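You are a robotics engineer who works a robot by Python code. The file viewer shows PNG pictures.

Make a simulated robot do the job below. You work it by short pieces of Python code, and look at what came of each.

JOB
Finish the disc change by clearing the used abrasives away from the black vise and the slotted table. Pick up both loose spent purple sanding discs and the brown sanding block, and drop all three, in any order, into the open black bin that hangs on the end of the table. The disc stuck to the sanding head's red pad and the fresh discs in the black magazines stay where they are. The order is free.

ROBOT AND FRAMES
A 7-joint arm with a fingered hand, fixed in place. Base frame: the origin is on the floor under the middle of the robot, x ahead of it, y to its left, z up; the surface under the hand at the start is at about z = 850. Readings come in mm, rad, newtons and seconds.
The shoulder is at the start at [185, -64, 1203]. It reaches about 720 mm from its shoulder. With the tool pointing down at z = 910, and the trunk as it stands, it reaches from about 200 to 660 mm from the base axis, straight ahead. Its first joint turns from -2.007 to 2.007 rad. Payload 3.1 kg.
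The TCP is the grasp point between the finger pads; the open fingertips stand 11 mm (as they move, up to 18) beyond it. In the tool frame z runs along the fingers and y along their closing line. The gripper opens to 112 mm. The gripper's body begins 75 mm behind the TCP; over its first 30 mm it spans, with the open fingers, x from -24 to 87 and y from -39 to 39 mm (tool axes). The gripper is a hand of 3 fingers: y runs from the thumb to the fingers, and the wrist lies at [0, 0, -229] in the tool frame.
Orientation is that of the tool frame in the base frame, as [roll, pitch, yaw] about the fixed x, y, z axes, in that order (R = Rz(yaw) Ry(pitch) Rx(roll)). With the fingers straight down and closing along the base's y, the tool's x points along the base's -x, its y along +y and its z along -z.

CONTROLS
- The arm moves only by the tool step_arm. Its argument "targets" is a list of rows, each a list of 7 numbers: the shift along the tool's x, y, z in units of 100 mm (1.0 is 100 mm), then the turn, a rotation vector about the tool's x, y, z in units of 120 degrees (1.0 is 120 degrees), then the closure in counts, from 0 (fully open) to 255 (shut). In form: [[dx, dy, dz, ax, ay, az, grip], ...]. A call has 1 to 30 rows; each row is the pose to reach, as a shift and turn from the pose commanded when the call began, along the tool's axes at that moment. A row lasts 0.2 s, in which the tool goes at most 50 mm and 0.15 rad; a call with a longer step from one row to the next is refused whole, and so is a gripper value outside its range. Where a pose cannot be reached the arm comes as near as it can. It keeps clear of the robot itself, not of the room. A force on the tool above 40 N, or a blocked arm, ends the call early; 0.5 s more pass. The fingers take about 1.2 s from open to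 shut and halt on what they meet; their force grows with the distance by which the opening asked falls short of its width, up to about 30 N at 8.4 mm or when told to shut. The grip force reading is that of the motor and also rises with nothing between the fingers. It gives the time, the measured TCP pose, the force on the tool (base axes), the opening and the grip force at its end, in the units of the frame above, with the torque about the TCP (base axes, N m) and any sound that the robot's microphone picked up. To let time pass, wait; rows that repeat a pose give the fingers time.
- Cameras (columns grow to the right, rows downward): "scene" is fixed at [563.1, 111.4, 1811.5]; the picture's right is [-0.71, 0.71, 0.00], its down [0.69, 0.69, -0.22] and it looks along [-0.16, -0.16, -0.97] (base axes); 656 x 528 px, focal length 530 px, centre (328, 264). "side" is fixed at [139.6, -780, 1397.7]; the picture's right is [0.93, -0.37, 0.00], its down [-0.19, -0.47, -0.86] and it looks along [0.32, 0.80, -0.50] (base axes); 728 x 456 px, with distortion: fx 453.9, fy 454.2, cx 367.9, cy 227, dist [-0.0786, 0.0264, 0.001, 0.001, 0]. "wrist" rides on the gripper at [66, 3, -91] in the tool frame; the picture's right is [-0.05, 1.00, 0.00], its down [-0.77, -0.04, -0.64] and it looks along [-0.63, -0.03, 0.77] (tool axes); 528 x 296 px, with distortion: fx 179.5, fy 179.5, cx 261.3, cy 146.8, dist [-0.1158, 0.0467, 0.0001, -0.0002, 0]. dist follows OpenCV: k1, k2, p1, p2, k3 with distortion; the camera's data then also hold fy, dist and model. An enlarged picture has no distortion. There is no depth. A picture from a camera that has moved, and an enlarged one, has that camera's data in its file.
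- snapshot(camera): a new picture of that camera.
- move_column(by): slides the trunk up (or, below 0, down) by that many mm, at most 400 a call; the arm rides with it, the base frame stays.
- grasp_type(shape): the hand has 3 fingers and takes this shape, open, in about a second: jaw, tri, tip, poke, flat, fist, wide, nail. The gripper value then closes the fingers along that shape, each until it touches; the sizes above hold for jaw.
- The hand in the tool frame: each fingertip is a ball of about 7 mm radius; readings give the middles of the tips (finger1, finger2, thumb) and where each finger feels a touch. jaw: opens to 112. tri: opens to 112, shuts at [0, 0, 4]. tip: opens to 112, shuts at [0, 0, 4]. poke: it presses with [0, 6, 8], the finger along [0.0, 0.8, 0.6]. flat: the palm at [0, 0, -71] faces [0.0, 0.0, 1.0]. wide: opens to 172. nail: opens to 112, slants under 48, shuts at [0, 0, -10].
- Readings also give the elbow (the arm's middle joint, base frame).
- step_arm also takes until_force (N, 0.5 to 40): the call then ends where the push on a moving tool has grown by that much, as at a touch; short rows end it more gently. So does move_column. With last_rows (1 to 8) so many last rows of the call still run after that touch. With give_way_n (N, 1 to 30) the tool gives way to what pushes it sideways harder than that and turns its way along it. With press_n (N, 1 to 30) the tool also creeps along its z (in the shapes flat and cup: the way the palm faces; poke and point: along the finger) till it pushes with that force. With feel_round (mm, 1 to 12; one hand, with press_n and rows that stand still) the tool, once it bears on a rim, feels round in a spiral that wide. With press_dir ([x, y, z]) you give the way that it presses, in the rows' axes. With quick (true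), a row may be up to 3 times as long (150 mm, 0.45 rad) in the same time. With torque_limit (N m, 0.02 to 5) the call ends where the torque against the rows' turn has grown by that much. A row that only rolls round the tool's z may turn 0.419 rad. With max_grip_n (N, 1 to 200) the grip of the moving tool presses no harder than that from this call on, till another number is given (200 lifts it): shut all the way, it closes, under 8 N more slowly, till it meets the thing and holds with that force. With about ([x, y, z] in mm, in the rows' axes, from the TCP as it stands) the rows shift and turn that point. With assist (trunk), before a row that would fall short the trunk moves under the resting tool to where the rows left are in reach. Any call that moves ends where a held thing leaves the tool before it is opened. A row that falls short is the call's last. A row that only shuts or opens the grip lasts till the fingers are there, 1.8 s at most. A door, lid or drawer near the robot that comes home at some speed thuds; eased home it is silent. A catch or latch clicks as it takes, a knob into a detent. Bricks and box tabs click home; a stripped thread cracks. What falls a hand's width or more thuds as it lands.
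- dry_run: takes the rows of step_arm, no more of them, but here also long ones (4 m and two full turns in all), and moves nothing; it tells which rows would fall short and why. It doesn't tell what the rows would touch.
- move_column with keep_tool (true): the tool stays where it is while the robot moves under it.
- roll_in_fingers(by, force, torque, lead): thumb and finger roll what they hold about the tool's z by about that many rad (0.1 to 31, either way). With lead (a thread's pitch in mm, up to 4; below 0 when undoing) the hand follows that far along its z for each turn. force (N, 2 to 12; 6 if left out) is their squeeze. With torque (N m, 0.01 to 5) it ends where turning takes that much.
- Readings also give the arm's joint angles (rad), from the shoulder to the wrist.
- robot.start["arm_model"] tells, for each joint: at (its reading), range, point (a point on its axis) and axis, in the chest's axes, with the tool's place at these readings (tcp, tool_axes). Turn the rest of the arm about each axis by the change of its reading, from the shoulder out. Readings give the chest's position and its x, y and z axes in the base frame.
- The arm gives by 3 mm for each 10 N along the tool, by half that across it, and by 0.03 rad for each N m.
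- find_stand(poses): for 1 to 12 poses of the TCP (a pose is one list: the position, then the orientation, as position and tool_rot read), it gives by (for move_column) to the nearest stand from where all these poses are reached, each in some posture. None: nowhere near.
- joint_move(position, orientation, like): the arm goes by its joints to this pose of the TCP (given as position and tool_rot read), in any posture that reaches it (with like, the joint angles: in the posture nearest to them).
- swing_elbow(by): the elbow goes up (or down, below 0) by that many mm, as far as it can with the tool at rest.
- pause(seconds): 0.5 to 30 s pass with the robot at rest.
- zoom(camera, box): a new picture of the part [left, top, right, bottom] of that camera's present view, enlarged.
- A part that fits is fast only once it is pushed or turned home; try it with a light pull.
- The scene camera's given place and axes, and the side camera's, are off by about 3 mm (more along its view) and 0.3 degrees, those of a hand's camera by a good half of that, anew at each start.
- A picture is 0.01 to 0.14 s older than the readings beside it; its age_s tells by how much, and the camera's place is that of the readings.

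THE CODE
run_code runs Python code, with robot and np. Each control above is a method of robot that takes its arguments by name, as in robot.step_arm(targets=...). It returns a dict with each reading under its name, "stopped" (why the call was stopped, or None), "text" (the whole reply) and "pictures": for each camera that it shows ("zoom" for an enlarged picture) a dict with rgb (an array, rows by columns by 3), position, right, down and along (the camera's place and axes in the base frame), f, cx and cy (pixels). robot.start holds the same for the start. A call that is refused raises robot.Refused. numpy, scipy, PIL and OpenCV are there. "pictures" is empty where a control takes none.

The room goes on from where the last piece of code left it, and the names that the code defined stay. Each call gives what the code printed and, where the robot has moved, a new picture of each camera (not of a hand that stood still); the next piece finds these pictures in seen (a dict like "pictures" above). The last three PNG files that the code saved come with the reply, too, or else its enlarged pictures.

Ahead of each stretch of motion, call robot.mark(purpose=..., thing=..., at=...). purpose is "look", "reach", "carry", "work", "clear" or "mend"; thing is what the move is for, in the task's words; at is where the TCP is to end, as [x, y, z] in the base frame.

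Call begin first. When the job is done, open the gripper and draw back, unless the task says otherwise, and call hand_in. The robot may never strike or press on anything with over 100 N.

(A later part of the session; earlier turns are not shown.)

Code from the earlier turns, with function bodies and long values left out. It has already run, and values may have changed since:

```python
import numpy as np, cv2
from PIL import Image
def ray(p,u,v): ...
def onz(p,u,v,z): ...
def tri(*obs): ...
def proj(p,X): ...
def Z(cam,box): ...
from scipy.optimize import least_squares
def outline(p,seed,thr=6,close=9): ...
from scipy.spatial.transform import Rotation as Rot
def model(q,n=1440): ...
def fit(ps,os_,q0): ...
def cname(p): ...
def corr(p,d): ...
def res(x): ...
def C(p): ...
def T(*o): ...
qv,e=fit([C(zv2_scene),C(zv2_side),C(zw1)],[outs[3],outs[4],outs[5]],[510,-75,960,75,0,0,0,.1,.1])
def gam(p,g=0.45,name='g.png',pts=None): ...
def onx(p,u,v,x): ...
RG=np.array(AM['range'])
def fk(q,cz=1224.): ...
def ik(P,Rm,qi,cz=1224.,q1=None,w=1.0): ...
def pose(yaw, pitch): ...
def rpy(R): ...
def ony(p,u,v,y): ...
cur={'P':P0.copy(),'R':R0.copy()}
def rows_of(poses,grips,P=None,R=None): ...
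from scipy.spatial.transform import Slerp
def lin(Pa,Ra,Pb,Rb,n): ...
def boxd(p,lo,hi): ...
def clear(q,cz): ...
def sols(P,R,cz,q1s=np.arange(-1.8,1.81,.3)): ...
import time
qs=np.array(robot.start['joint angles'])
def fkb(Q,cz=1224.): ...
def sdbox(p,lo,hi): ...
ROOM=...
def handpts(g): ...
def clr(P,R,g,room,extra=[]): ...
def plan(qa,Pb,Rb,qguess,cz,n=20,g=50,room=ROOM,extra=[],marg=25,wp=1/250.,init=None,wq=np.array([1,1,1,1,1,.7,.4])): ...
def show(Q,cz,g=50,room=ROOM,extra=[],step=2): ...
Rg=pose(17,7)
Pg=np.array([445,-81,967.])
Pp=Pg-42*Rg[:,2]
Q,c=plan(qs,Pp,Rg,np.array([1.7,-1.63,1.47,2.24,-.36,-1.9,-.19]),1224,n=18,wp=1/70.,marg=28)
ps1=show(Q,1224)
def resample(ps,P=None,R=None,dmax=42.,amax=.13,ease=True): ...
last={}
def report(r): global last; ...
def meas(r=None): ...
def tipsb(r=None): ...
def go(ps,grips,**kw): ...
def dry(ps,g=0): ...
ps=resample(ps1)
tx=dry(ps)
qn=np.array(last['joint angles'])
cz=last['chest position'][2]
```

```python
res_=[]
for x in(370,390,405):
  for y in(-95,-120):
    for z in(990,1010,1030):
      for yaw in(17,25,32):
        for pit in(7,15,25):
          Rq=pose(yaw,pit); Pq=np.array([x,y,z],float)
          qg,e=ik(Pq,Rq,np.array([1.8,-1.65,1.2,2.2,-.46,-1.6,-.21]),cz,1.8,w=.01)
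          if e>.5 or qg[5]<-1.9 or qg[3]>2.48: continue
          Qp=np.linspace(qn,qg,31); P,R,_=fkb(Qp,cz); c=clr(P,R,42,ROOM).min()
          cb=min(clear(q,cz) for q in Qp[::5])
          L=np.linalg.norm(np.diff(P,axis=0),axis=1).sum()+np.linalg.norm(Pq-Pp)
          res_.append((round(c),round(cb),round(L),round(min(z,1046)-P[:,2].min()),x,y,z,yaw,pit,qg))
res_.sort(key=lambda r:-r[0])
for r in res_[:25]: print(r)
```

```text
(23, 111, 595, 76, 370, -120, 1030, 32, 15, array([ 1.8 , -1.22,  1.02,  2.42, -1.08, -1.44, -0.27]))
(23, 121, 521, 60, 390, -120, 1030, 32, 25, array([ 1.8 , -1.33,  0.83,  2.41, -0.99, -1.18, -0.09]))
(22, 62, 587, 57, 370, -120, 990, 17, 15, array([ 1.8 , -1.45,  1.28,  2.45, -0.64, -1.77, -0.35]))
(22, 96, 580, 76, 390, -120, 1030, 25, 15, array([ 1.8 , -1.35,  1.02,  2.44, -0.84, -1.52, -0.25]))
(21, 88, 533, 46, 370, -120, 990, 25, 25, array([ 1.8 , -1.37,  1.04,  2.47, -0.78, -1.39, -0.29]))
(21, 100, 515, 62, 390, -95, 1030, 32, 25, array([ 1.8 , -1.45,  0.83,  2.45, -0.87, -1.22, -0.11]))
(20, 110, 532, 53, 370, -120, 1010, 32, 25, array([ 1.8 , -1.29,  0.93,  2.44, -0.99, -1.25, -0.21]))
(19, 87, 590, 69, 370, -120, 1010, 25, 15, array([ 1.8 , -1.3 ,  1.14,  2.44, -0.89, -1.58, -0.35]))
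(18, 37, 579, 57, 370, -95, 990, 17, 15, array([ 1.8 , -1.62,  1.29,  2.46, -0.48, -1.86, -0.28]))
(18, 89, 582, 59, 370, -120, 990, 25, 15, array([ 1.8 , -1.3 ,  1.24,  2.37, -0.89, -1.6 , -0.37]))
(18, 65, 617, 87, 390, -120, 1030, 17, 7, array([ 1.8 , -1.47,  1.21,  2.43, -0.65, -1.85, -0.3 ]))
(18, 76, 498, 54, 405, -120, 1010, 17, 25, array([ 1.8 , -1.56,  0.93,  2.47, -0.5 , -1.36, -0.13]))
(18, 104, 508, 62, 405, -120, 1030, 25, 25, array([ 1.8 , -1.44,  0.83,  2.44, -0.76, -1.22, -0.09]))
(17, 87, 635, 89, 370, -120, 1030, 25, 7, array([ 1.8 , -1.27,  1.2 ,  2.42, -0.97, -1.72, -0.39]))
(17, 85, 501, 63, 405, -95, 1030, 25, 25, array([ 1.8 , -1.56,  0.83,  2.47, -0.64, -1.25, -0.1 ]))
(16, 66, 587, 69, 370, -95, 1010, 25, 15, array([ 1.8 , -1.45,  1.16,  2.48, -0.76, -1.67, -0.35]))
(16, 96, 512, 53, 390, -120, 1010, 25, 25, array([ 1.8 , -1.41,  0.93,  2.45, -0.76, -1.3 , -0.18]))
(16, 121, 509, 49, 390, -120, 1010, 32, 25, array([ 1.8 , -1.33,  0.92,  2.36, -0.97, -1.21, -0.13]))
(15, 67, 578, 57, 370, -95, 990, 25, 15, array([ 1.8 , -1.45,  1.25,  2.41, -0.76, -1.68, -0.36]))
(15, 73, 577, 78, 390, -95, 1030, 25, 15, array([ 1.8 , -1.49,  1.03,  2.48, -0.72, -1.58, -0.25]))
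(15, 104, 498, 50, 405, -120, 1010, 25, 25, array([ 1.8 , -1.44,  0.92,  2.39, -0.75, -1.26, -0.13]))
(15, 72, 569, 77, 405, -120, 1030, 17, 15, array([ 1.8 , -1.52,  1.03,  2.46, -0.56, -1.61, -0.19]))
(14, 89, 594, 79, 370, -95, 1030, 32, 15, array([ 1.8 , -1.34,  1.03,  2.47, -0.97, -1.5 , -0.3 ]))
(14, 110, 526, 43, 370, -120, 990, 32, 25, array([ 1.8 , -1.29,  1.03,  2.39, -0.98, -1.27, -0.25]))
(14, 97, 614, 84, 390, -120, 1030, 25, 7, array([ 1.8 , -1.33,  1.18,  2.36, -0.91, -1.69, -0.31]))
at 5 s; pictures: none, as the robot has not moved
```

```python
ROOM['vise']=([453,-185,850],[625,40,965]); ROOM['disc']=([433,-135,958],[585,-25,972]); ROOM['disc2']=([450,-155,955],[565,-3,975])
res_=[]
for x in(360,375,390):
  for y in(-100,-125,-150):
    for z in(975,990,1005,1020):
      for yaw in(20,28,36):
        for pit in(18,26,34):
          Rq=pose(yaw,pit); Pq=np.array([x,y,z],float)
          qg,e=ik(Pq,Rq,np.array([1.8,-1.45,1.,2.4,-.8,-1.3,-.21]),cz,1.82,w=.01)
          if e>.5 or qg[5]<-1.9 or qg[3]>2.48: continue
          Qp=np.linspace(qn,qg,31); P,R,_=fkb(Qp,cz); c=clr(P,R,42,ROOM).min()
          cb=min(clear(q,cz) for q in Qp[::5])
          L=np.linalg.norm(np.diff(P,axis=0),axis=1).sum()+np.linalg.norm(Pq-Pp)
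          res_.append((round(c),round(cb),round(L),round(min(z,1046)-P[:,2].min()),x,y,z,yaw,pit,qg))
res_=[r for r in res_ if r[3]<44 and r[1]>70]
res_.sort(key=lambda r:-r[0])
for r in res_[:15]: print(r)
```

```text
(34, 142, 506, 42, 360, -150, 1020, 36, 34, array([ 1.82, -1.21,  0.73,  2.39, -1.25, -0.97,  0.02]))
(33, 102, 476, 39, 360, -100, 1005, 36, 34, array([ 1.82, -1.42,  0.79,  2.47, -0.96, -1.05, -0.12]))
(33, 119, 501, 39, 360, -150, 1005, 28, 34, array([ 1.82, -1.27,  0.79,  2.47, -0.98, -1.04, -0.12]))
(33, 131, 472, 42, 375, -125, 1020, 36, 34, array([ 1.82, -1.35,  0.73,  2.39, -1.12, -0.97,  0.02]))
(32, 121, 485, 37, 360, -125, 1005, 36, 34, array([ 1.82, -1.31,  0.8 ,  2.43, -1.09, -1.01, -0.08]))
(32, 142, 502, 34, 360, -150, 1005, 36, 34, array([ 1.82, -1.21,  0.8 ,  2.37, -1.22, -0.98, -0.03]))
(32, 105, 465, 39, 375, -125, 1005, 28, 34, array([ 1.82, -1.41,  0.79,  2.47, -0.84, -1.05, -0.11]))
(32, 130, 466, 34, 375, -125, 1005, 36, 34, array([ 1.82, -1.35,  0.8 ,  2.37, -1.09, -0.99, -0.03]))
(32, 127, 483, 37, 375, -150, 1005, 28, 34, array([ 1.82, -1.3 ,  0.8 ,  2.42, -0.97, -1.02, -0.07]))
(32, 150, 492, 39, 375, -150, 1020, 36, 34, array([ 1.82, -1.25,  0.74,  2.33, -1.24, -0.95,  0.08]))
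(32, 113, 448, 37, 390, -125, 1005, 28, 34, array([ 1.82, -1.44,  0.8 ,  2.4 , -0.84, -1.02, -0.05]))
(32, 108, 467, 39, 390, -150, 1005, 20, 34, array([ 1.82, -1.42,  0.79,  2.45, -0.71, -1.05, -0.08]))
(32, 136, 472, 42, 390, -150, 1020, 28, 34, array([ 1.82, -1.34,  0.73,  2.38, -0.99, -0.96,  0.03]))
(31, 98, 491, 28, 360, -125, 975, 28, 34, array([ 1.82, -1.38,  0.95,  2.45, -0.81, -1.15, -0.23]))
(31, 121, 483, 30, 360, -125, 990, 36, 34, array([ 1.82, -1.31,  0.87,  2.39, -1.07, -1.03, -0.13]))
at 5 s; pictures: none, as the robot has not moved
```

```python
Rq=pose(28,33); Pq=np.array([385,-122,1005.])
qg,e=ik(Pq,Rq,np.array([1.8,-1.45,.8,2.4,-.8,-1.05,-.1]),cz,1.82,w=.01); print(qg,e)
_=show(np.linspace(qn,qg,13)[1:],cz,g=42,step=1)
robot.mark(purpose='mend',thing='unwind the wrist on the way to the disc on the vise',at=Pq.tolist())
try:
    r=robot.joint_move(position=Pq.tolist(),orientation=rpy(Rq),like=qg.tolist()); report(r); cur['P'],cur['R']=Pq,Rq
except robot.Refused as e: print('refused',e)
```

```text
[ 1.82 -1.44  0.81  2.43 -0.83 -1.06 -0.09] 2.6727136106662894e-08
0 [ 400. -111. 1013.] [ 0.5   0.16 -0.85] [ 1.97 -1.91  0.57  2.14  2.    0.21 -2.73] 40
1 [ 372. -142.  989.] [ 0.39  0.05 -0.92] [ 1.95 -1.86  0.6   2.17  1.74  0.09 -2.49] 33
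2 [ 351. -177.  974.] [ 0.32 -0.06 -0.94] [ 1.94 -1.82  0.62  2.19  1.49 -0.02 -2.25] 52
3 [ 340. -211.  967.] [ 0.3  -0.18 -0.94] [ 1.93 -1.78  0.64  2.22  1.23 -0.14 -2.01] 78
4 [ 339. -239.  966.] [ 0.32 -0.27 -0.91] [ 1.91 -1.74  0.66  2.25  0.97 -0.25 -1.77] 85
5 [ 347. -258.  968.] [ 0.38 -0.32 -0.86] [ 1.9  -1.69  0.68  2.27  0.72 -0.37 -1.53] 88
6 [ 361. -264.  972.] [ 0.47 -0.33 -0.82] [ 1.89 -1.65  0.7   2.3   0.46 -0.48 -1.29] 82
7 [ 377. -258.  976.] [ 0.58 -0.27 -0.77] [ 1.87 -1.61  0.73  2.32  0.2  -0.6  -1.05] 68
8 [ 391. -238.  980.] [ 0.67 -0.16 -0.73] [ 1.86 -1.57  0.75  2.35 -0.05 -0.71 -0.81] 48
9 [ 399. -207.  985.] [ 0.74 -0.01 -0.68] [ 1.85 -1.52  0.77  2.38 -0.31 -0.83 -0.57] 37
10 [ 398. -167.  993.] [ 0.76  0.18 -0.62] [ 1.83 -1.48  0.79  2.4  -0.57 -0.94 -0.33] 34
11 [ 385. -122. 1005.] [ 0.74  0.39 -0.54] [ 1.82 -1.44  0.81  2.43 -0.83 -1.06 -0.09] 49
{'stopped': None, 'clock': 8.4, 'position': [384.1, -122.1, 1005.9], 'tool_rot': [2.147, -0.003, 2.058], 'contact_force': [0.3, 0.4, 0.5], 'finger_gap': 49.6, 'gripper_force': 0.1, 'fingertips': [[10.6, 30.6, 4.0], [-10.2, 30.5, 3.8], [0.2, -33.8, 2.6]], 'joint angles': [1.805, -1.421, 0.829, 2.429, -0.82, -1.072, -0.099], 'chest position': [0.7, -0.3, 1225.1]}
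['ft_torque: [0.03, 0.01, 0.0]']
at 8 s; pictures: scene, wrist, side
```

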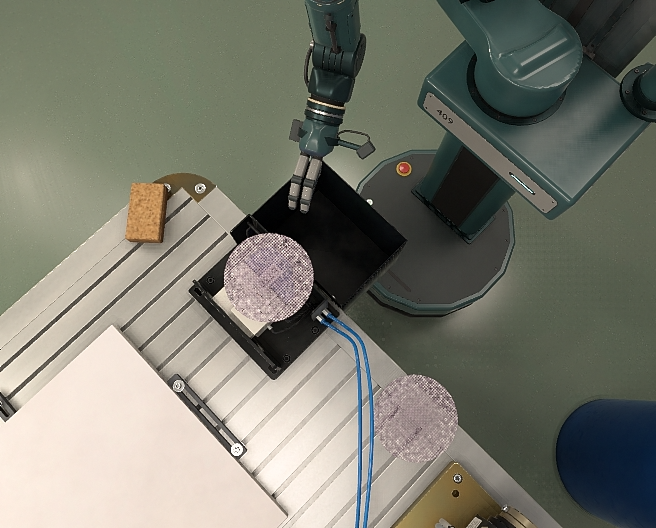

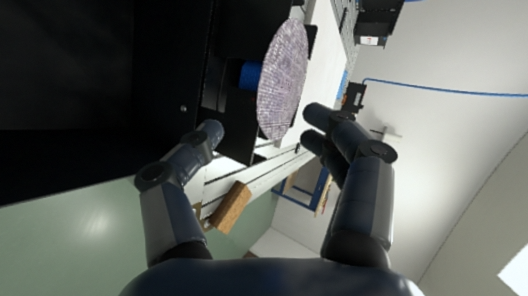

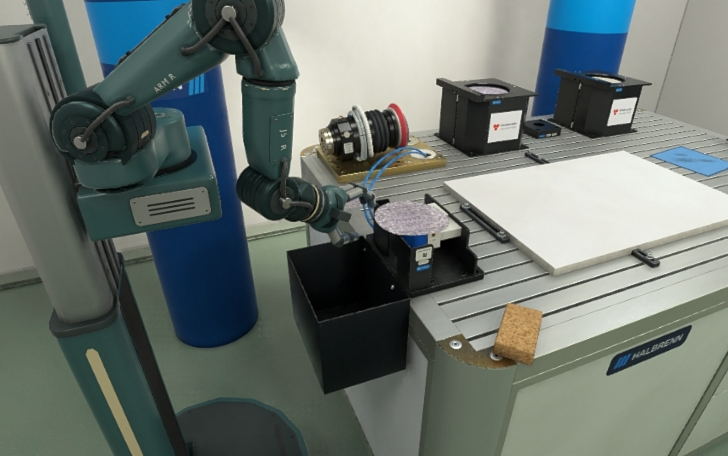

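```python
def overlay(p,ptsl,name,g=0.7):
    im=(255*(p['rgb']/255.)**g).astype(np.uint8)
    for pts,col in ptsl:
        pts=np.atleast_2d(np.array(pts,float)); pts=pts[(pts-p['position'])@p['along']>5]
        if len(pts)==0: continue
        for q in proj(C(p),pts):
            if np.abs(q).max()<5000: cv2.circle(im,(int(round(q[0])),int(round(q[1]))),1,col,-1)
    Image.fromarray(im).resize((im.shape[1]*2,im.shape[0]*2),Image.LANCZOS).save(name)
walls=np.vstack([np.linspace([455,-181,962],[455,-97,962],20),np.linspace([455,-97,962],[455,-97,912],12),np.linspace([465,14,962],[465,-63,962],20),np.linspace([465,-63,962],[465,-63,868],20)])
Rg=pose(20,7); Pg=np.array([445,-81,967.]); Pp=Pg-36*Rg[:,2]
ps=resample(lin(cur['P'],cur['R'],Pp,Rg,6)); tx=dry(ps+[(Pg,Rg)]); print(len(ps),tx)
print(clr(np.array([p for p,_ in ps]),np.array([r for _,r in ps]),40,ROOM).min(-1))
zz=Z('wrist',[190,10,350,170]); overlay(zz,[(model(qv,72),(255,0,0)),(walls,(0,255,0)),(tipsb(),(255,255,0))],'w.png')
```

```text
6 every row is in reach
fingertips at the last pose, as now bent (base frame): [[449.0, -69.0, 997.0], [456.0, -88.0, 997.0], [444.0, -81.0, 934.0]]
[43.65 35.65 27.63 20.26 16.6  15.43]
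at 8 s; pictures: scene, wrist, side, w.png
```

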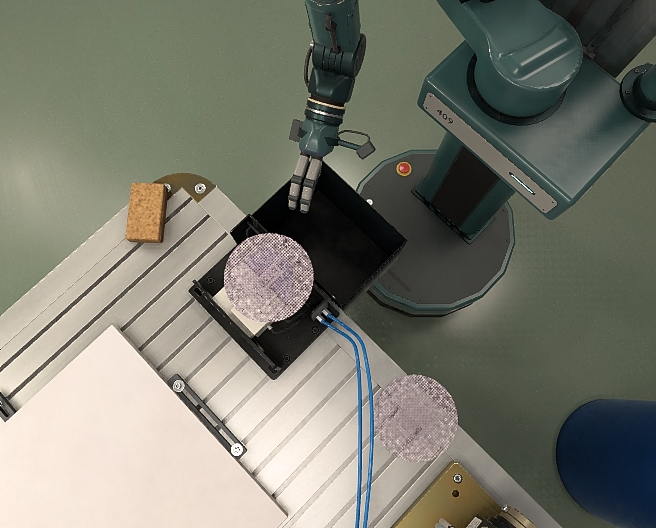

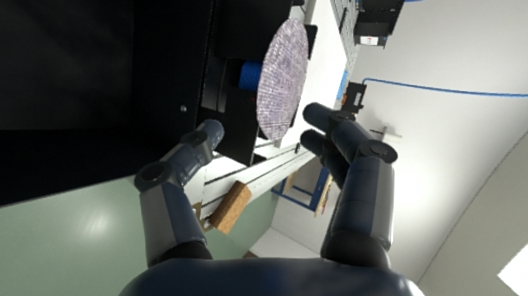

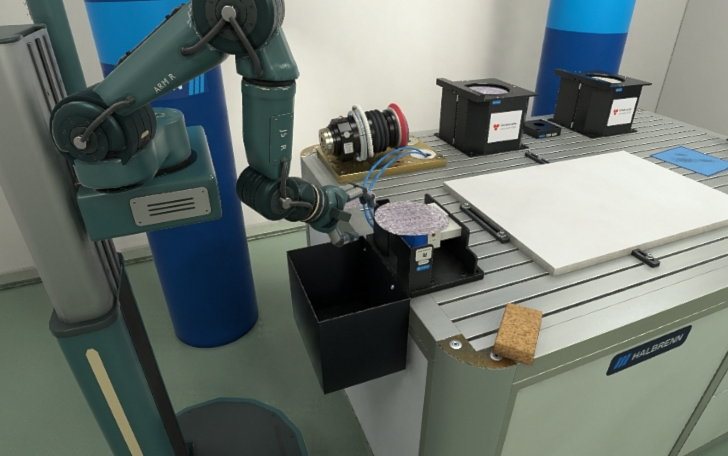

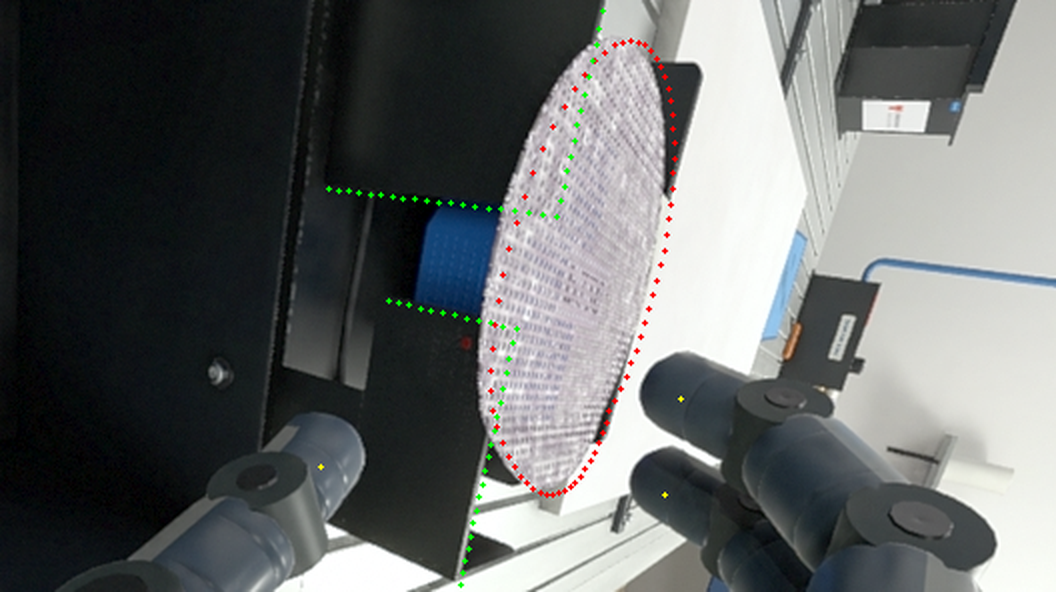

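```python
Rg=pose(20,6); Pg=np.array([445,-81,964.5]); Pp=Pg-28*Rg[:,2]
ps=resample([(np.array([396,-107,978.]),pose(23,15)),(Pp,Rg)])
robot.mark(purpose='reach',thing='spent sanding disc on the vise',at=Pp.tolist())
r=go(ps,np.linspace(150,178,len(ps)).round())
zz=Z('wrist',[180,20,350,190]); overlay(zz,[(model(qv,72),(255,0,0)),(walls,(0,255,0)),(tipsb(),(255,255,0))],'w.png')
zs=Z('side',[330,185,460,265]); overlay(zs,[(model(qv,72),(255,0,0)),(tipsb(),(255,255,0))],'s.png')
```

```text
{'stopped': None, 'clock': 10.0, 'position': [418.2, -90.0, 967.3], 'tool_rot': [1.674, 0.0, 1.916], 'contact_force': [0.2, -0.8, -0.3], 'finger_gap': 33.0, 'gripper_force': 0.1, 'fingertips': [[9.8, 23.5, 3.9], [-9.6, 23.0, 3.5], [0.4, -24.0, 3.3]], 'joint angles': [1.651, -1.477, 1.501, 2.138, -0.55, -1.897, -0.253], 'chest position': [0.6, -1.1, 1222.7]}
['ft_torque: [-0.01, 0.0, -0.03]', "joints allow a turn about the tool's z of: [3.316, -2.793]"]
err [-0.63  0.52 -0.13] [ 0.03 -0.08 -0.22] tips [[420.8, -78.6, 990.3], [427.0, -97.1, 989.8], [418.8, -89.3, 943.1]]
at 10 s; pictures: scene, wrist, side, w.png, s.png
```

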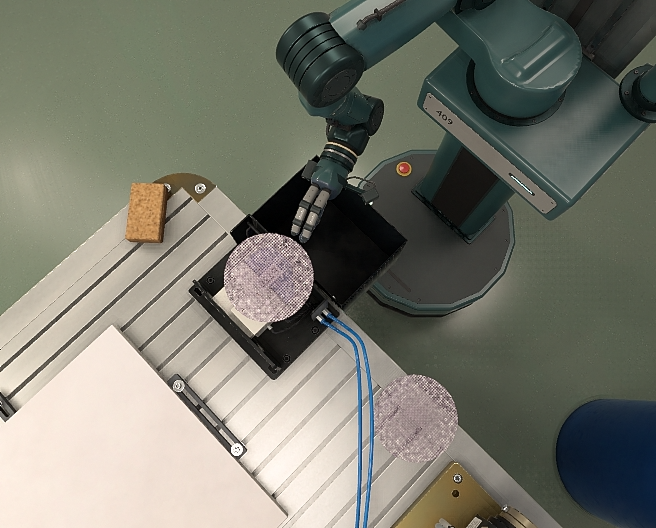

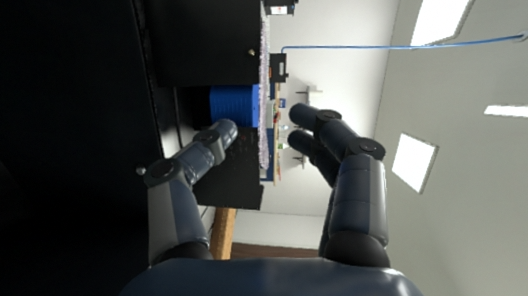

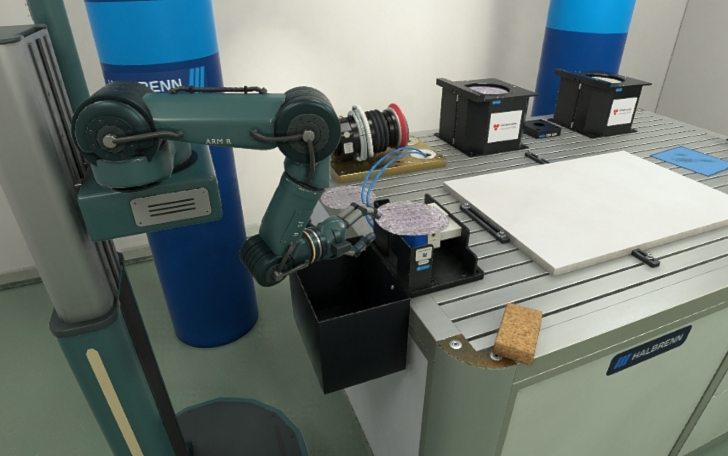

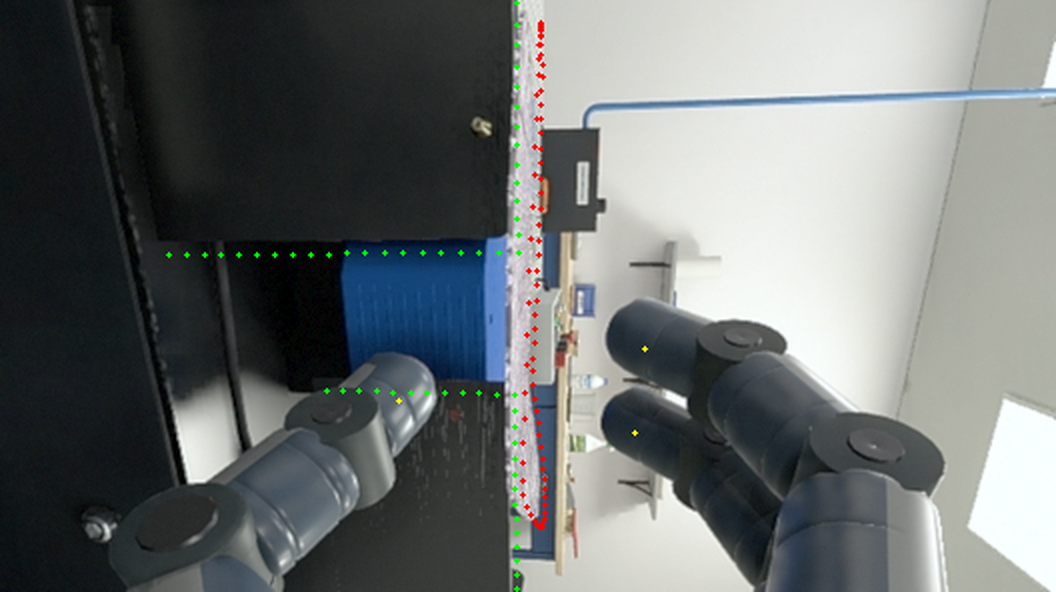

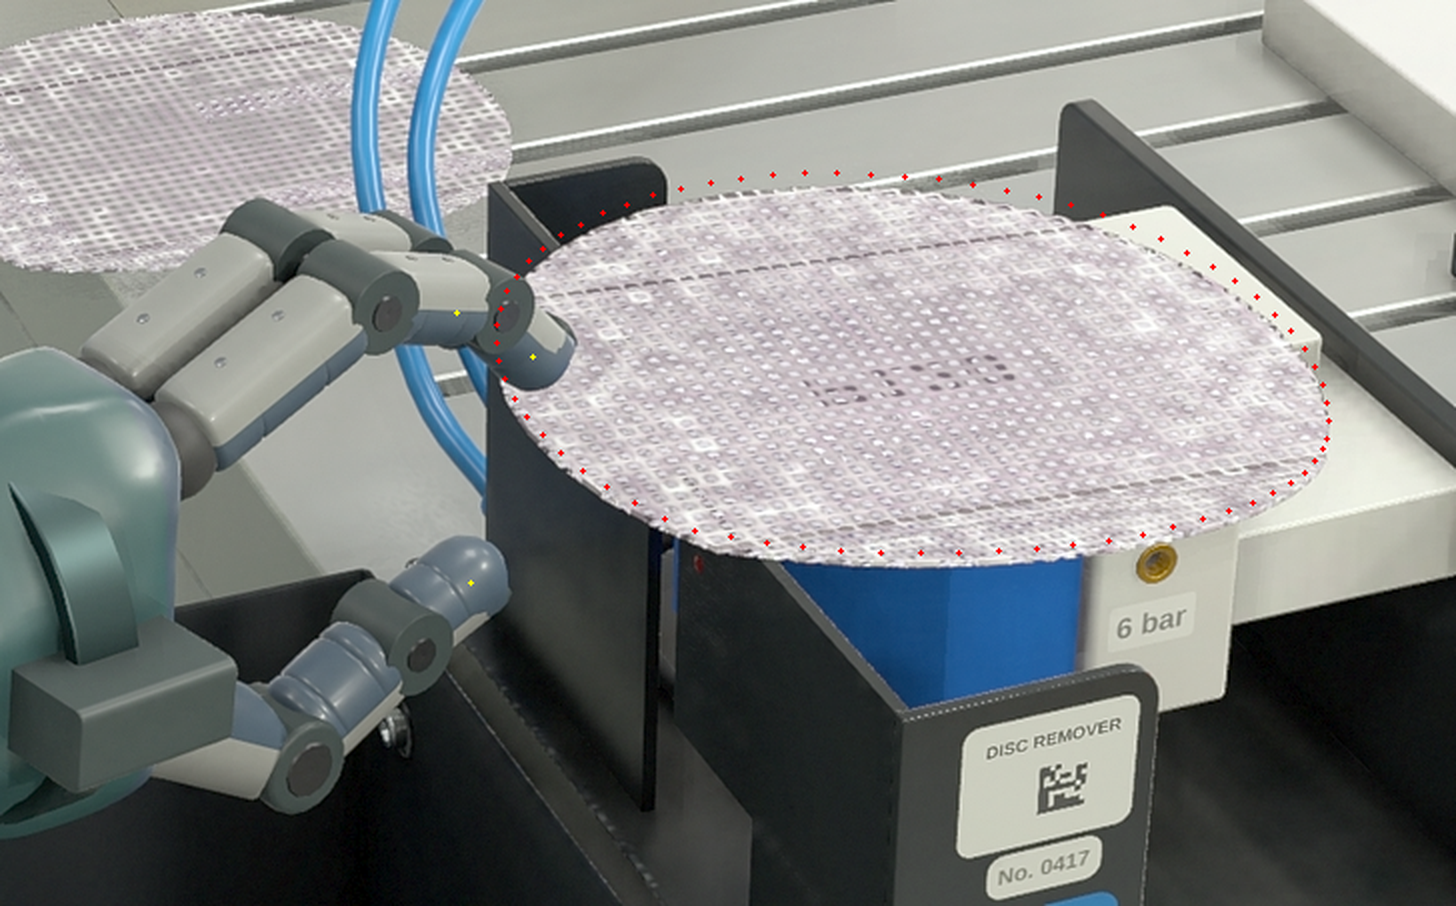

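```python
Pg=np.array([445.5,-80,964.0])
robot.mark(purpose='reach',thing='spent sanding disc on the vise',at=Pg.tolist())
Pa=cur['P'].copy()
ps=[(Pa+(Pg-Pa)*t,Rg) for t in(.35,.7,.92,1)]+[(Pg,Rg)]*2
r=go(ps,[178,178,178,178,255,255])
zz=Z('wrist',[180,20,350,190]); overlay(zz,[(tipsb(),(255,255,0))],'w.png')
zs=Z('side',[330,185,460,265]); overlay(zs,[(model(qv,72),(255,0,0)),(tipsb(),(255,255,0))],'s.png')
```

```text
{'stopped': None, 'clock': 13.2, 'position': [445.3, -81.1, 964.8], 'tool_rot': [1.674, 0.0, 1.916], 'contact_force': [0.2, -0.3, -0.2], 'finger_gap': 0.1, 'gripper_force': 29.9, 'fingertips': [[10.3, 6.5, 3.4], [-10.1, 6.4, 4.1], [0.6, -1.5, 1.3]], 'joint angles': [1.567, -1.468, 1.494, 2.084, -0.463, -1.862, -0.192], 'chest position': [1.0, -1.0, 1222.7]}
['mean force: [0.09, -0.03, 0.19]', 'ft_torque: [0.0, -0.03, -0.02]', 'touch: [[10.2, 3.0, 4.2], [-10.3, 2.9, 4.1], [-0.5, 1.6, 2.8]]', "joints allow a turn about the tool's z of: [3.665, -2.793]"]
err [-0.2 -1.1  0.8] [ 0.03 -0.08 -0.22] tips [[445.6, -70.0, 970.9], [453.2, -89.0, 970.7], [446.2, -80.2, 963.2]]
at 13 s; pictures: scene, wrist, side, w.png, s.png
```

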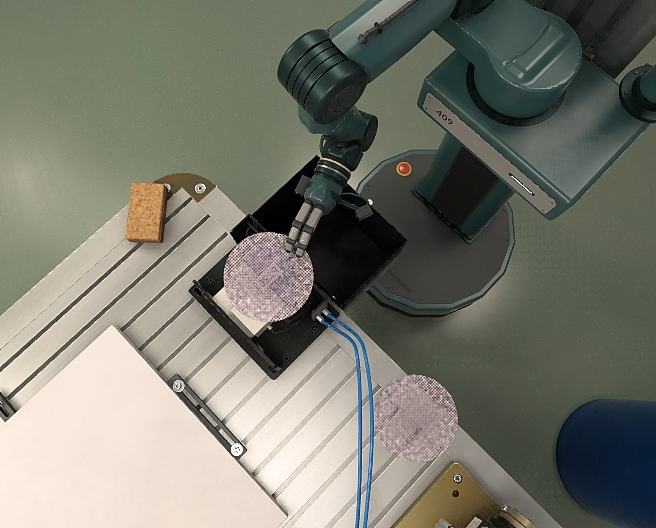

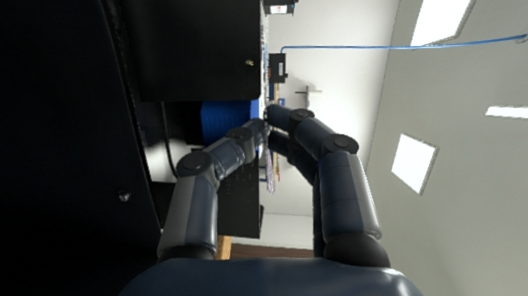

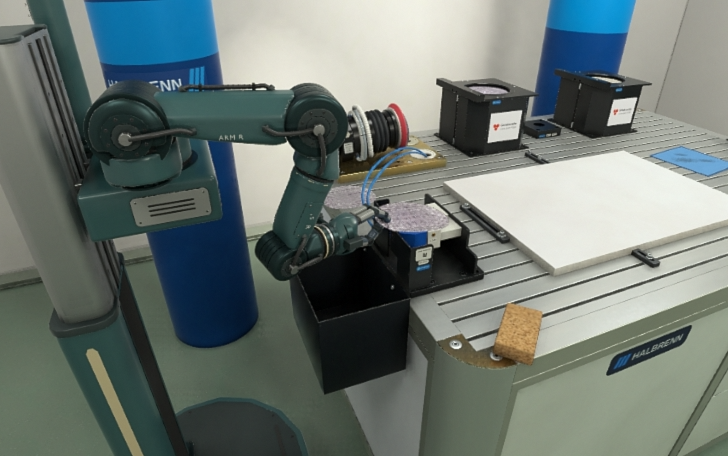

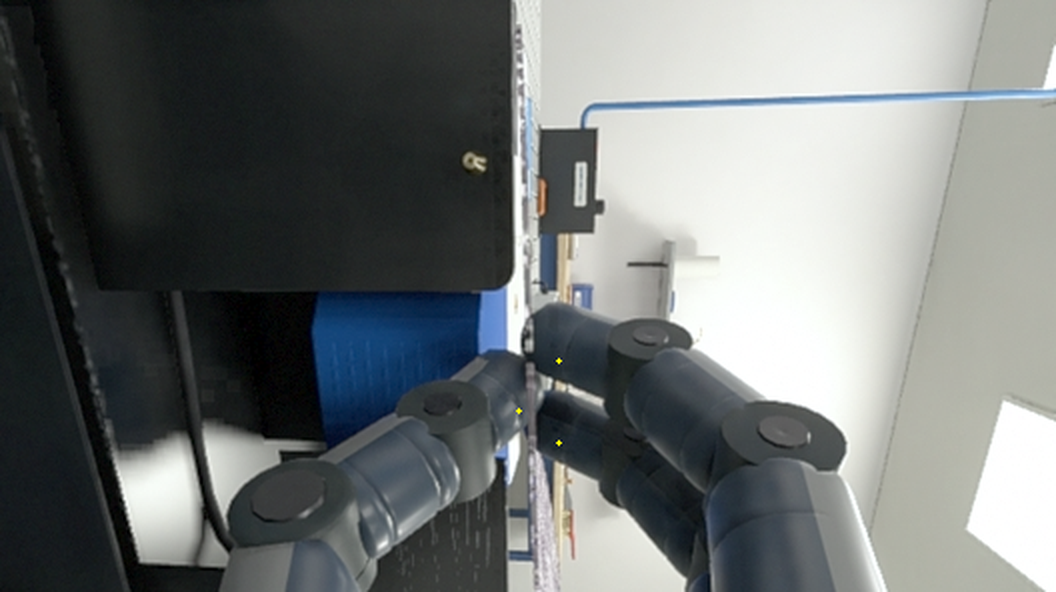

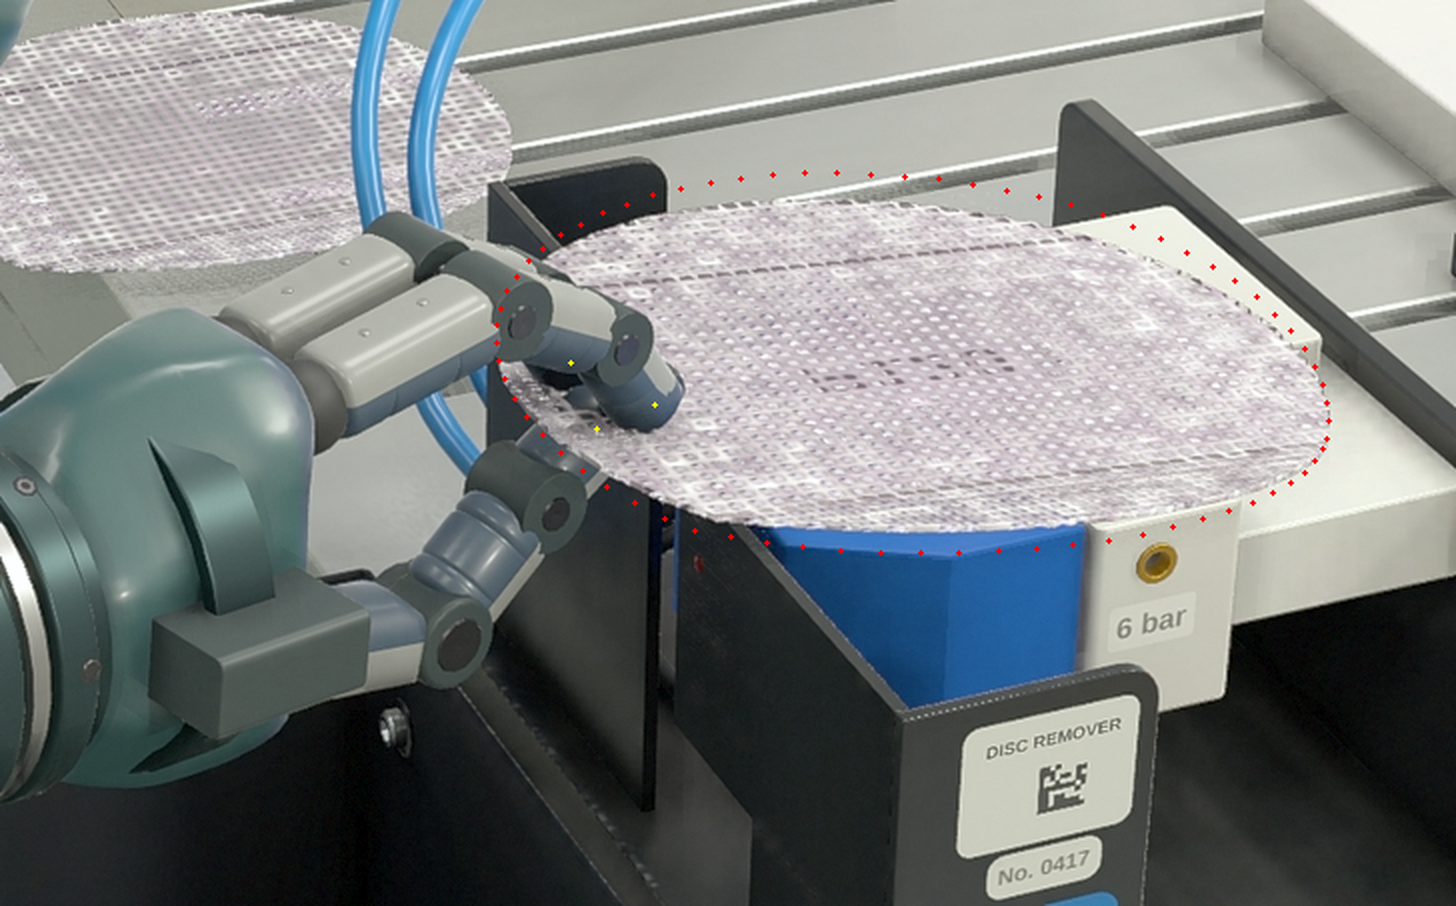

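```python
def discpts(c,n=12,rad=75):
    t=np.linspace(0,2*np.pi,n,endpoint=False); return np.array(c)+np.stack([rad*np.cos(t),0*t,rad*np.sin(t)],1)
def plan2(qa,goalres,qguess,cz,n=16,g=0,room=ROOM,extra=[],marg=25,wp=1/100.,init=None,q6max=-.55,skip=1,wq=np.array([1,1,1,1,1,.7,.4]),nf=50,cmarg=75):
    Q=np.linspace(qa,qguess,n+1)[1:] if init is None else init
    mg=np.minimum(1,np.arange(n+1)/(skip+1.))[:,None]*marg
    def res(x):
        Q=np.vstack([qa,x.reshape(-1,7)]); P,R,pts=fkb(Q,cz); r=[]
        r.append((np.diff(Q,axis=0)*wq).ravel()); r.append(np.diff(P,axis=0).ravel()*wp)
        r.append(Rot.from_matrix(R[1:]@R[:-1].transpose(0,2,1)).as_rotvec().ravel())
        r.append(np.diff(P,2,axis=0).ravel()*wp*2)
        r.append(goalres(P[-1],R[-1],Q[-1]))
        r.append(np.minimum(0,clr(P,R,g,room,extra)-mg)[1:].ravel()*.03)
        seg=np.concatenate([np.linspace(pts[:,3],pts[:,5],5),np.linspace(pts[:,5],P,4)[1:2]])
        r.append(np.minimum(0,sdbox(seg,[-37,-123,cz-165],[157,182,cz-100])-cmarg).ravel()*.02)
        r.append(np.maximum(0,np.maximum(RG[:,0]+.18-Q,Q-RG[:,1]+.18)).ravel()*3)
        if q6max is not None: r.append(np.maximum(0,Q[:,5]-q6max)*3)
        return np.concatenate(r)
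    s=least_squares(res,Q.ravel(),max_nfev=nf)
    return s.x.reshape(-1,7),s.cost
Pm,Rm=meas(); dc=Rm.T@(np.array([507.5,-80,963])-Pm); print(dc); dc[1]=2
DP=discpts(dc,16); EX=[(tuple(p),3) for p in DP]+[(tuple(dc),3)]
def bingoal(DP,dc,zc=815,mx=32,my=30):
    def f(P,R,q):
        X=P+DP@R.T
        return np.r_[np.maximum(0,275+mx-X[:,0]),np.maximum(0,X[:,0]-447+mx),np.maximum(0,-199+my-X[:,1]),np.maximum(0,X[:,1]-33+my),2*max(0,(P+R@dc)[2]-zc)]*.05
    return f
ROOM2={k:v for k,v in ROOM.items() if not k.startswith('disc')}
qn=np.array(last['joint angles']); cz=last['chest position'][2]
cands=[]
for guess in([1.2,-1.2,1.0,2.3,-.3,-.7,0],[1.2,-.6,1.1,2.2,-1.3,-1.1,0.9],[1.2,-.6,1.1,2.2,-1.3,-1.1,-1.5]):
    t=time.time(); Q,c=plan2(qn,bingoal(DP,dc),np.array(guess),cz,room=ROOM2,extra=EX,marg=24,skip=2); print(c,time.time()-t)
    pp=show(Q,cz,0,ROOM2,EX,step=1); cands.append((Q,pp)); X=pp[-1][0]+DP@pp[-1][1].T; print(X.min(0),X.max(0),pp[-1][1][:,1])
```

```text
[-20.01   4.28  58.77]
0.5176602562911878 23.982401847839355
0 [424. -81. 979.] [ 0.9   0.43 -0.05] [ 1.66 -1.44  1.48  2.09 -0.7  -1.85 -0.28] 7
1 [402. -81. 989.] [ 0.88  0.48 -0.05] [ 1.7  -1.39  1.45  2.15 -0.86 -1.83 -0.37] 17
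2 [379. -81. 995.] [ 0.85  0.52 -0.04] [ 1.73 -1.33  1.45  2.2  -0.99 -1.82 -0.47] 23
3 [358. -79. 998.] [ 0.83  0.56 -0.05] [ 1.75 -1.27  1.44  2.25 -1.11 -1.78 -0.56] 24
4 [337. -78. 998.] [ 0.81  0.59 -0.07] [ 1.76 -1.2   1.43  2.29 -1.21 -1.71 -0.65] 25
5 [319. -77. 996.] [ 0.78  0.62 -0.1 ] [ 1.77 -1.13  1.42  2.32 -1.3  -1.63 -0.72] 24
6 [305. -76. 990.] [ 0.75  0.65 -0.14] [ 1.78 -1.08  1.41  2.34 -1.36 -1.54 -0.74] 22
7 [297. -77. 979.] [ 0.73  0.65 -0.22] [ 1.78 -1.05  1.38  2.38 -1.35 -1.45 -0.7 ] 22
8 [295. -80. 967.] [ 0.7   0.65 -0.3 ] [ 1.77 -1.05  1.35  2.38 -1.32 -1.37 -0.64] 26
9 [297. -82. 952.] [ 0.67  0.65 -0.37] [ 1.75 -1.05  1.33  2.38 -1.29 -1.3  -0.57] 27
10 [301. -86. 938.] [ 0.63  0.64 -0.44] [ 1.72 -1.05  1.31  2.36 -1.25 -1.23 -0.5 ] 28
11 [306. -88. 923.] [ 0.58  0.63 -0.51] [ 1.69 -1.06  1.29  2.34 -1.21 -1.15 -0.42] 24
12 [311. -90. 908.] [ 0.53  0.62 -0.58] [ 1.65 -1.07  1.27  2.31 -1.17 -1.07 -0.34] 24
13 [316. -92. 893.] [ 0.47  0.6  -0.64] [ 1.61 -1.08  1.26  2.28 -1.14 -0.98 -0.25] 24
14 [321. -93. 878.] [ 0.41  0.58 -0.71] [ 1.56 -1.09  1.25  2.25 -1.11 -0.9  -0.16] 24
15 [326. -94. 864.] [ 0.35  0.54 -0.76] [ 1.52 -1.1   1.26  2.21 -1.08 -0.81 -0.08] 23
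[ 306.92 -144.1   755.72] [415.1   -8.45 874.77] [0.69 0.4  0.6 ]
2.1949837330936495 28.960837602615356
0 [ 444. -101.  985.] [ 0.95  0.29 -0.08] [ 1.67 -1.52  1.41  2.13 -0.46 -1.84 -0.16] 5
1 [ 442. -123.  998.] [ 0.97  0.21 -0.09] [ 1.72 -1.55  1.35  2.18 -0.41 -1.83 -0.08] 17
2 [ 440. -144. 1007.] [ 0.99  0.13 -0.09] [ 1.76 -1.56  1.31  2.21 -0.34 -1.83 -0.01] 23
3 [ 437. -164. 1010.] [ 0.99  0.04 -0.12] [ 1.77 -1.57  1.27  2.26 -0.25 -1.82  0.1 ] 24
4 [ 433. -184. 1010.] [ 0.98 -0.04 -0.17] [ 1.78 -1.57  1.22  2.3  -0.16 -1.77  0.22] 24
5 [ 428. -203. 1006.] [ 0.96 -0.13 -0.24] [ 1.78 -1.57  1.16  2.34 -0.07 -1.69  0.33] 24
6 [ 421. -221. 1000.] [ 0.92 -0.21 -0.32] [ 1.78 -1.57  1.11  2.37  0.02 -1.58  0.42] 28
7 [ 414. -238.  993.] [ 0.87 -0.28 -0.4 ] [ 1.78 -1.58  1.05  2.39  0.11 -1.46  0.5 ] 37
8 [ 404. -254.  986.] [ 0.81 -0.35 -0.47] [ 1.78 -1.59  1.    2.4   0.2  -1.32  0.56] 48
9 [ 393. -266.  979.] [ 0.73 -0.4  -0.55] [ 1.78 -1.59  0.95  2.4   0.28 -1.18  0.62] 34
10 [ 380. -274.  971.] [ 0.66 -0.44 -0.62] [ 1.78 -1.59  0.91  2.4   0.36 -1.05  0.66] 26
11 [ 367. -276.  962.] [ 0.58 -0.45 -0.68] [ 1.78 -1.6   0.88  2.4   0.43 -0.94  0.71] 20
12 [ 355. -269.  949.] [ 0.49 -0.42 -0.76] [ 1.74 -1.57  0.85  2.39  0.5  -0.79  0.76] 20
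13 [ 347. -249.  932.] [ 0.4  -0.37 -0.84] [ 1.66 -1.54  0.85  2.39  0.56 -0.66  0.83] 23
14 [ 348. -207.  910.] [ 0.35 -0.31 -0.88] [ 1.54 -1.55  0.91  2.4   0.57 -0.62  1.02] 14
15 [ 357. -130.  878.] [ 0.32 -0.13 -0.94] [ 1.42 -1.6   1.    2.34  0.37 -0.53  2.07] 22
[ 300.34 -172.66  741.44] [419.86 -82.37 890.48] [-0.6  -0.79 -0.1 ]
0.5344895563342552 25.345292806625366
0 [434. -82. 978.] [ 0.91  0.42 -0.04] [ 1.65 -1.44  1.49  2.05 -0.68 -1.84 -0.27] 7
1 [421. -83. 988.] [ 0.88  0.48 -0.  ] [ 1.69 -1.4   1.48  2.04 -0.83 -1.83 -0.37] 17
2 [409. -85. 994.] [0.85 0.53 0.03] [ 1.72 -1.35  1.48  2.03 -0.97 -1.82 -0.46] 23
3 [396. -86. 997.] [0.81 0.58 0.04] [ 1.74 -1.31  1.47  2.02 -1.1  -1.77 -0.57] 24
4 [384. -88. 998.] [0.77 0.64 0.03] [ 1.76 -1.26  1.46  2.   -1.23 -1.72 -0.67] 24
5 [372. -89. 996.] [0.72 0.69 0.02] [ 1.77 -1.21  1.44  1.98 -1.34 -1.65 -0.76] 24
6 [360. -90. 992.] [ 0.66  0.75 -0.01] [ 1.78 -1.17  1.43  1.96 -1.46 -1.58 -0.83] 23
7 [350. -91. 985.] [ 0.6   0.8  -0.07] [ 1.78 -1.13  1.4   1.94 -1.55 -1.5  -0.9 ] 23
8 [342. -93. 974.] [ 0.54  0.83 -0.17] [ 1.77 -1.11  1.35  1.94 -1.63 -1.39 -0.94] 24
9 [336. -96. 961.] [ 0.46  0.84 -0.28] [ 1.76 -1.11  1.3   1.94 -1.7  -1.28 -0.97] 23
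10 [334. -99. 946.] [ 0.4   0.83 -0.39] [ 1.74 -1.11  1.26  1.95 -1.73 -1.16 -0.98] 23
11 [ 334. -102.  930.] [ 0.35  0.79 -0.5 ] [ 1.71 -1.12  1.22  1.96 -1.73 -1.04 -0.98] 23
12 [ 335. -103.  912.] [ 0.28  0.75 -0.61] [ 1.67 -1.13  1.19  1.96 -1.74 -0.92 -0.95] 24
13 [ 338. -104.  895.] [ 0.2   0.68 -0.71] [ 1.62 -1.15  1.18  1.95 -1.76 -0.79 -0.91] 27
14 [ 341. -104.  877.] [ 0.12  0.59 -0.8 ] [ 1.56 -1.18  1.17  1.94 -1.78 -0.66 -0.85] 24
15 [ 345. -104.  858.] [ 0.05  0.49 -0.87] [ 1.49 -1.21  1.18  1.93 -1.81 -0.52 -0.78] 21
[ 306.55 -118.99  744.4 ] [415.08  -5.22 886.25] [-0.69  0.65  0.32]
at 13 s; pictures: none, as the robot has not moved
```

```python
Q,pp=cands[0]
path=[(cur['P']+[-5,0,11],pose(21,4))]+pp[1:]
tx=dry(resample(path,dmax=30,amax=.1),255); print(tx)
ps=resample(path[:8],dmax=28,amax=.1); print(len(ps))
if tx.startswith('every'):
    robot.mark(purpose='carry',thing='spent sanding disc from the vise',at=pp[-1][0].tolist())
    r=go(ps,255)
    Pm,Rm=meas()
    zs=Z('side',[270,150,470,300]); overlay(zs,[(Pm+discpts(dc,72)@Rm.T,(255,0,0)),(tipsb(),(255,255,0))],'s.png')
```

```text
every row is in reach
fingertips at the last pose, as now bent (base frame): [[326.0, -82.0, 867.0], [339.0, -96.0, 862.0], [326.0, -94.0, 861.0]]
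8
{'stopped': None, 'clock': 15.7, 'position': [298.8, -77.7, 980.6], 'tool_rot': [1.797, 0.08, 2.324], 'contact_force': [0.2, 0.2, 0.5], 'finger_gap': 0.1, 'gripper_force': 30.4, 'fingertips': [[10.3, 6.5, 3.4], [-10.1, 6.4, 4.1], [0.6, -1.5, 1.3]], 'joint angles': [1.78, -1.063, 1.417, 2.334, -1.344, -1.452, -0.689], 'chest position': [-0.4, -0.8, 1234.5]}
['ft_torque: [0.0, 0.02, 0.0]', 'touch: [[9.9, 3.6, 2.4], [-10.1, 2.9, 3.2], [-0.4, 1.4, 3.1]]', "joints allow a turn about the tool's z of: [3.84, -2.443]"]
err [ 1.57 -0.26  1.16] [-0.02  0.04  0.18] tips [[295.0, -66.6, 985.3], [309.4, -81.0, 986.7], [299.2, -76.7, 978.8]]
at 16 s; pictures: scene, wrist, side, s.png
```

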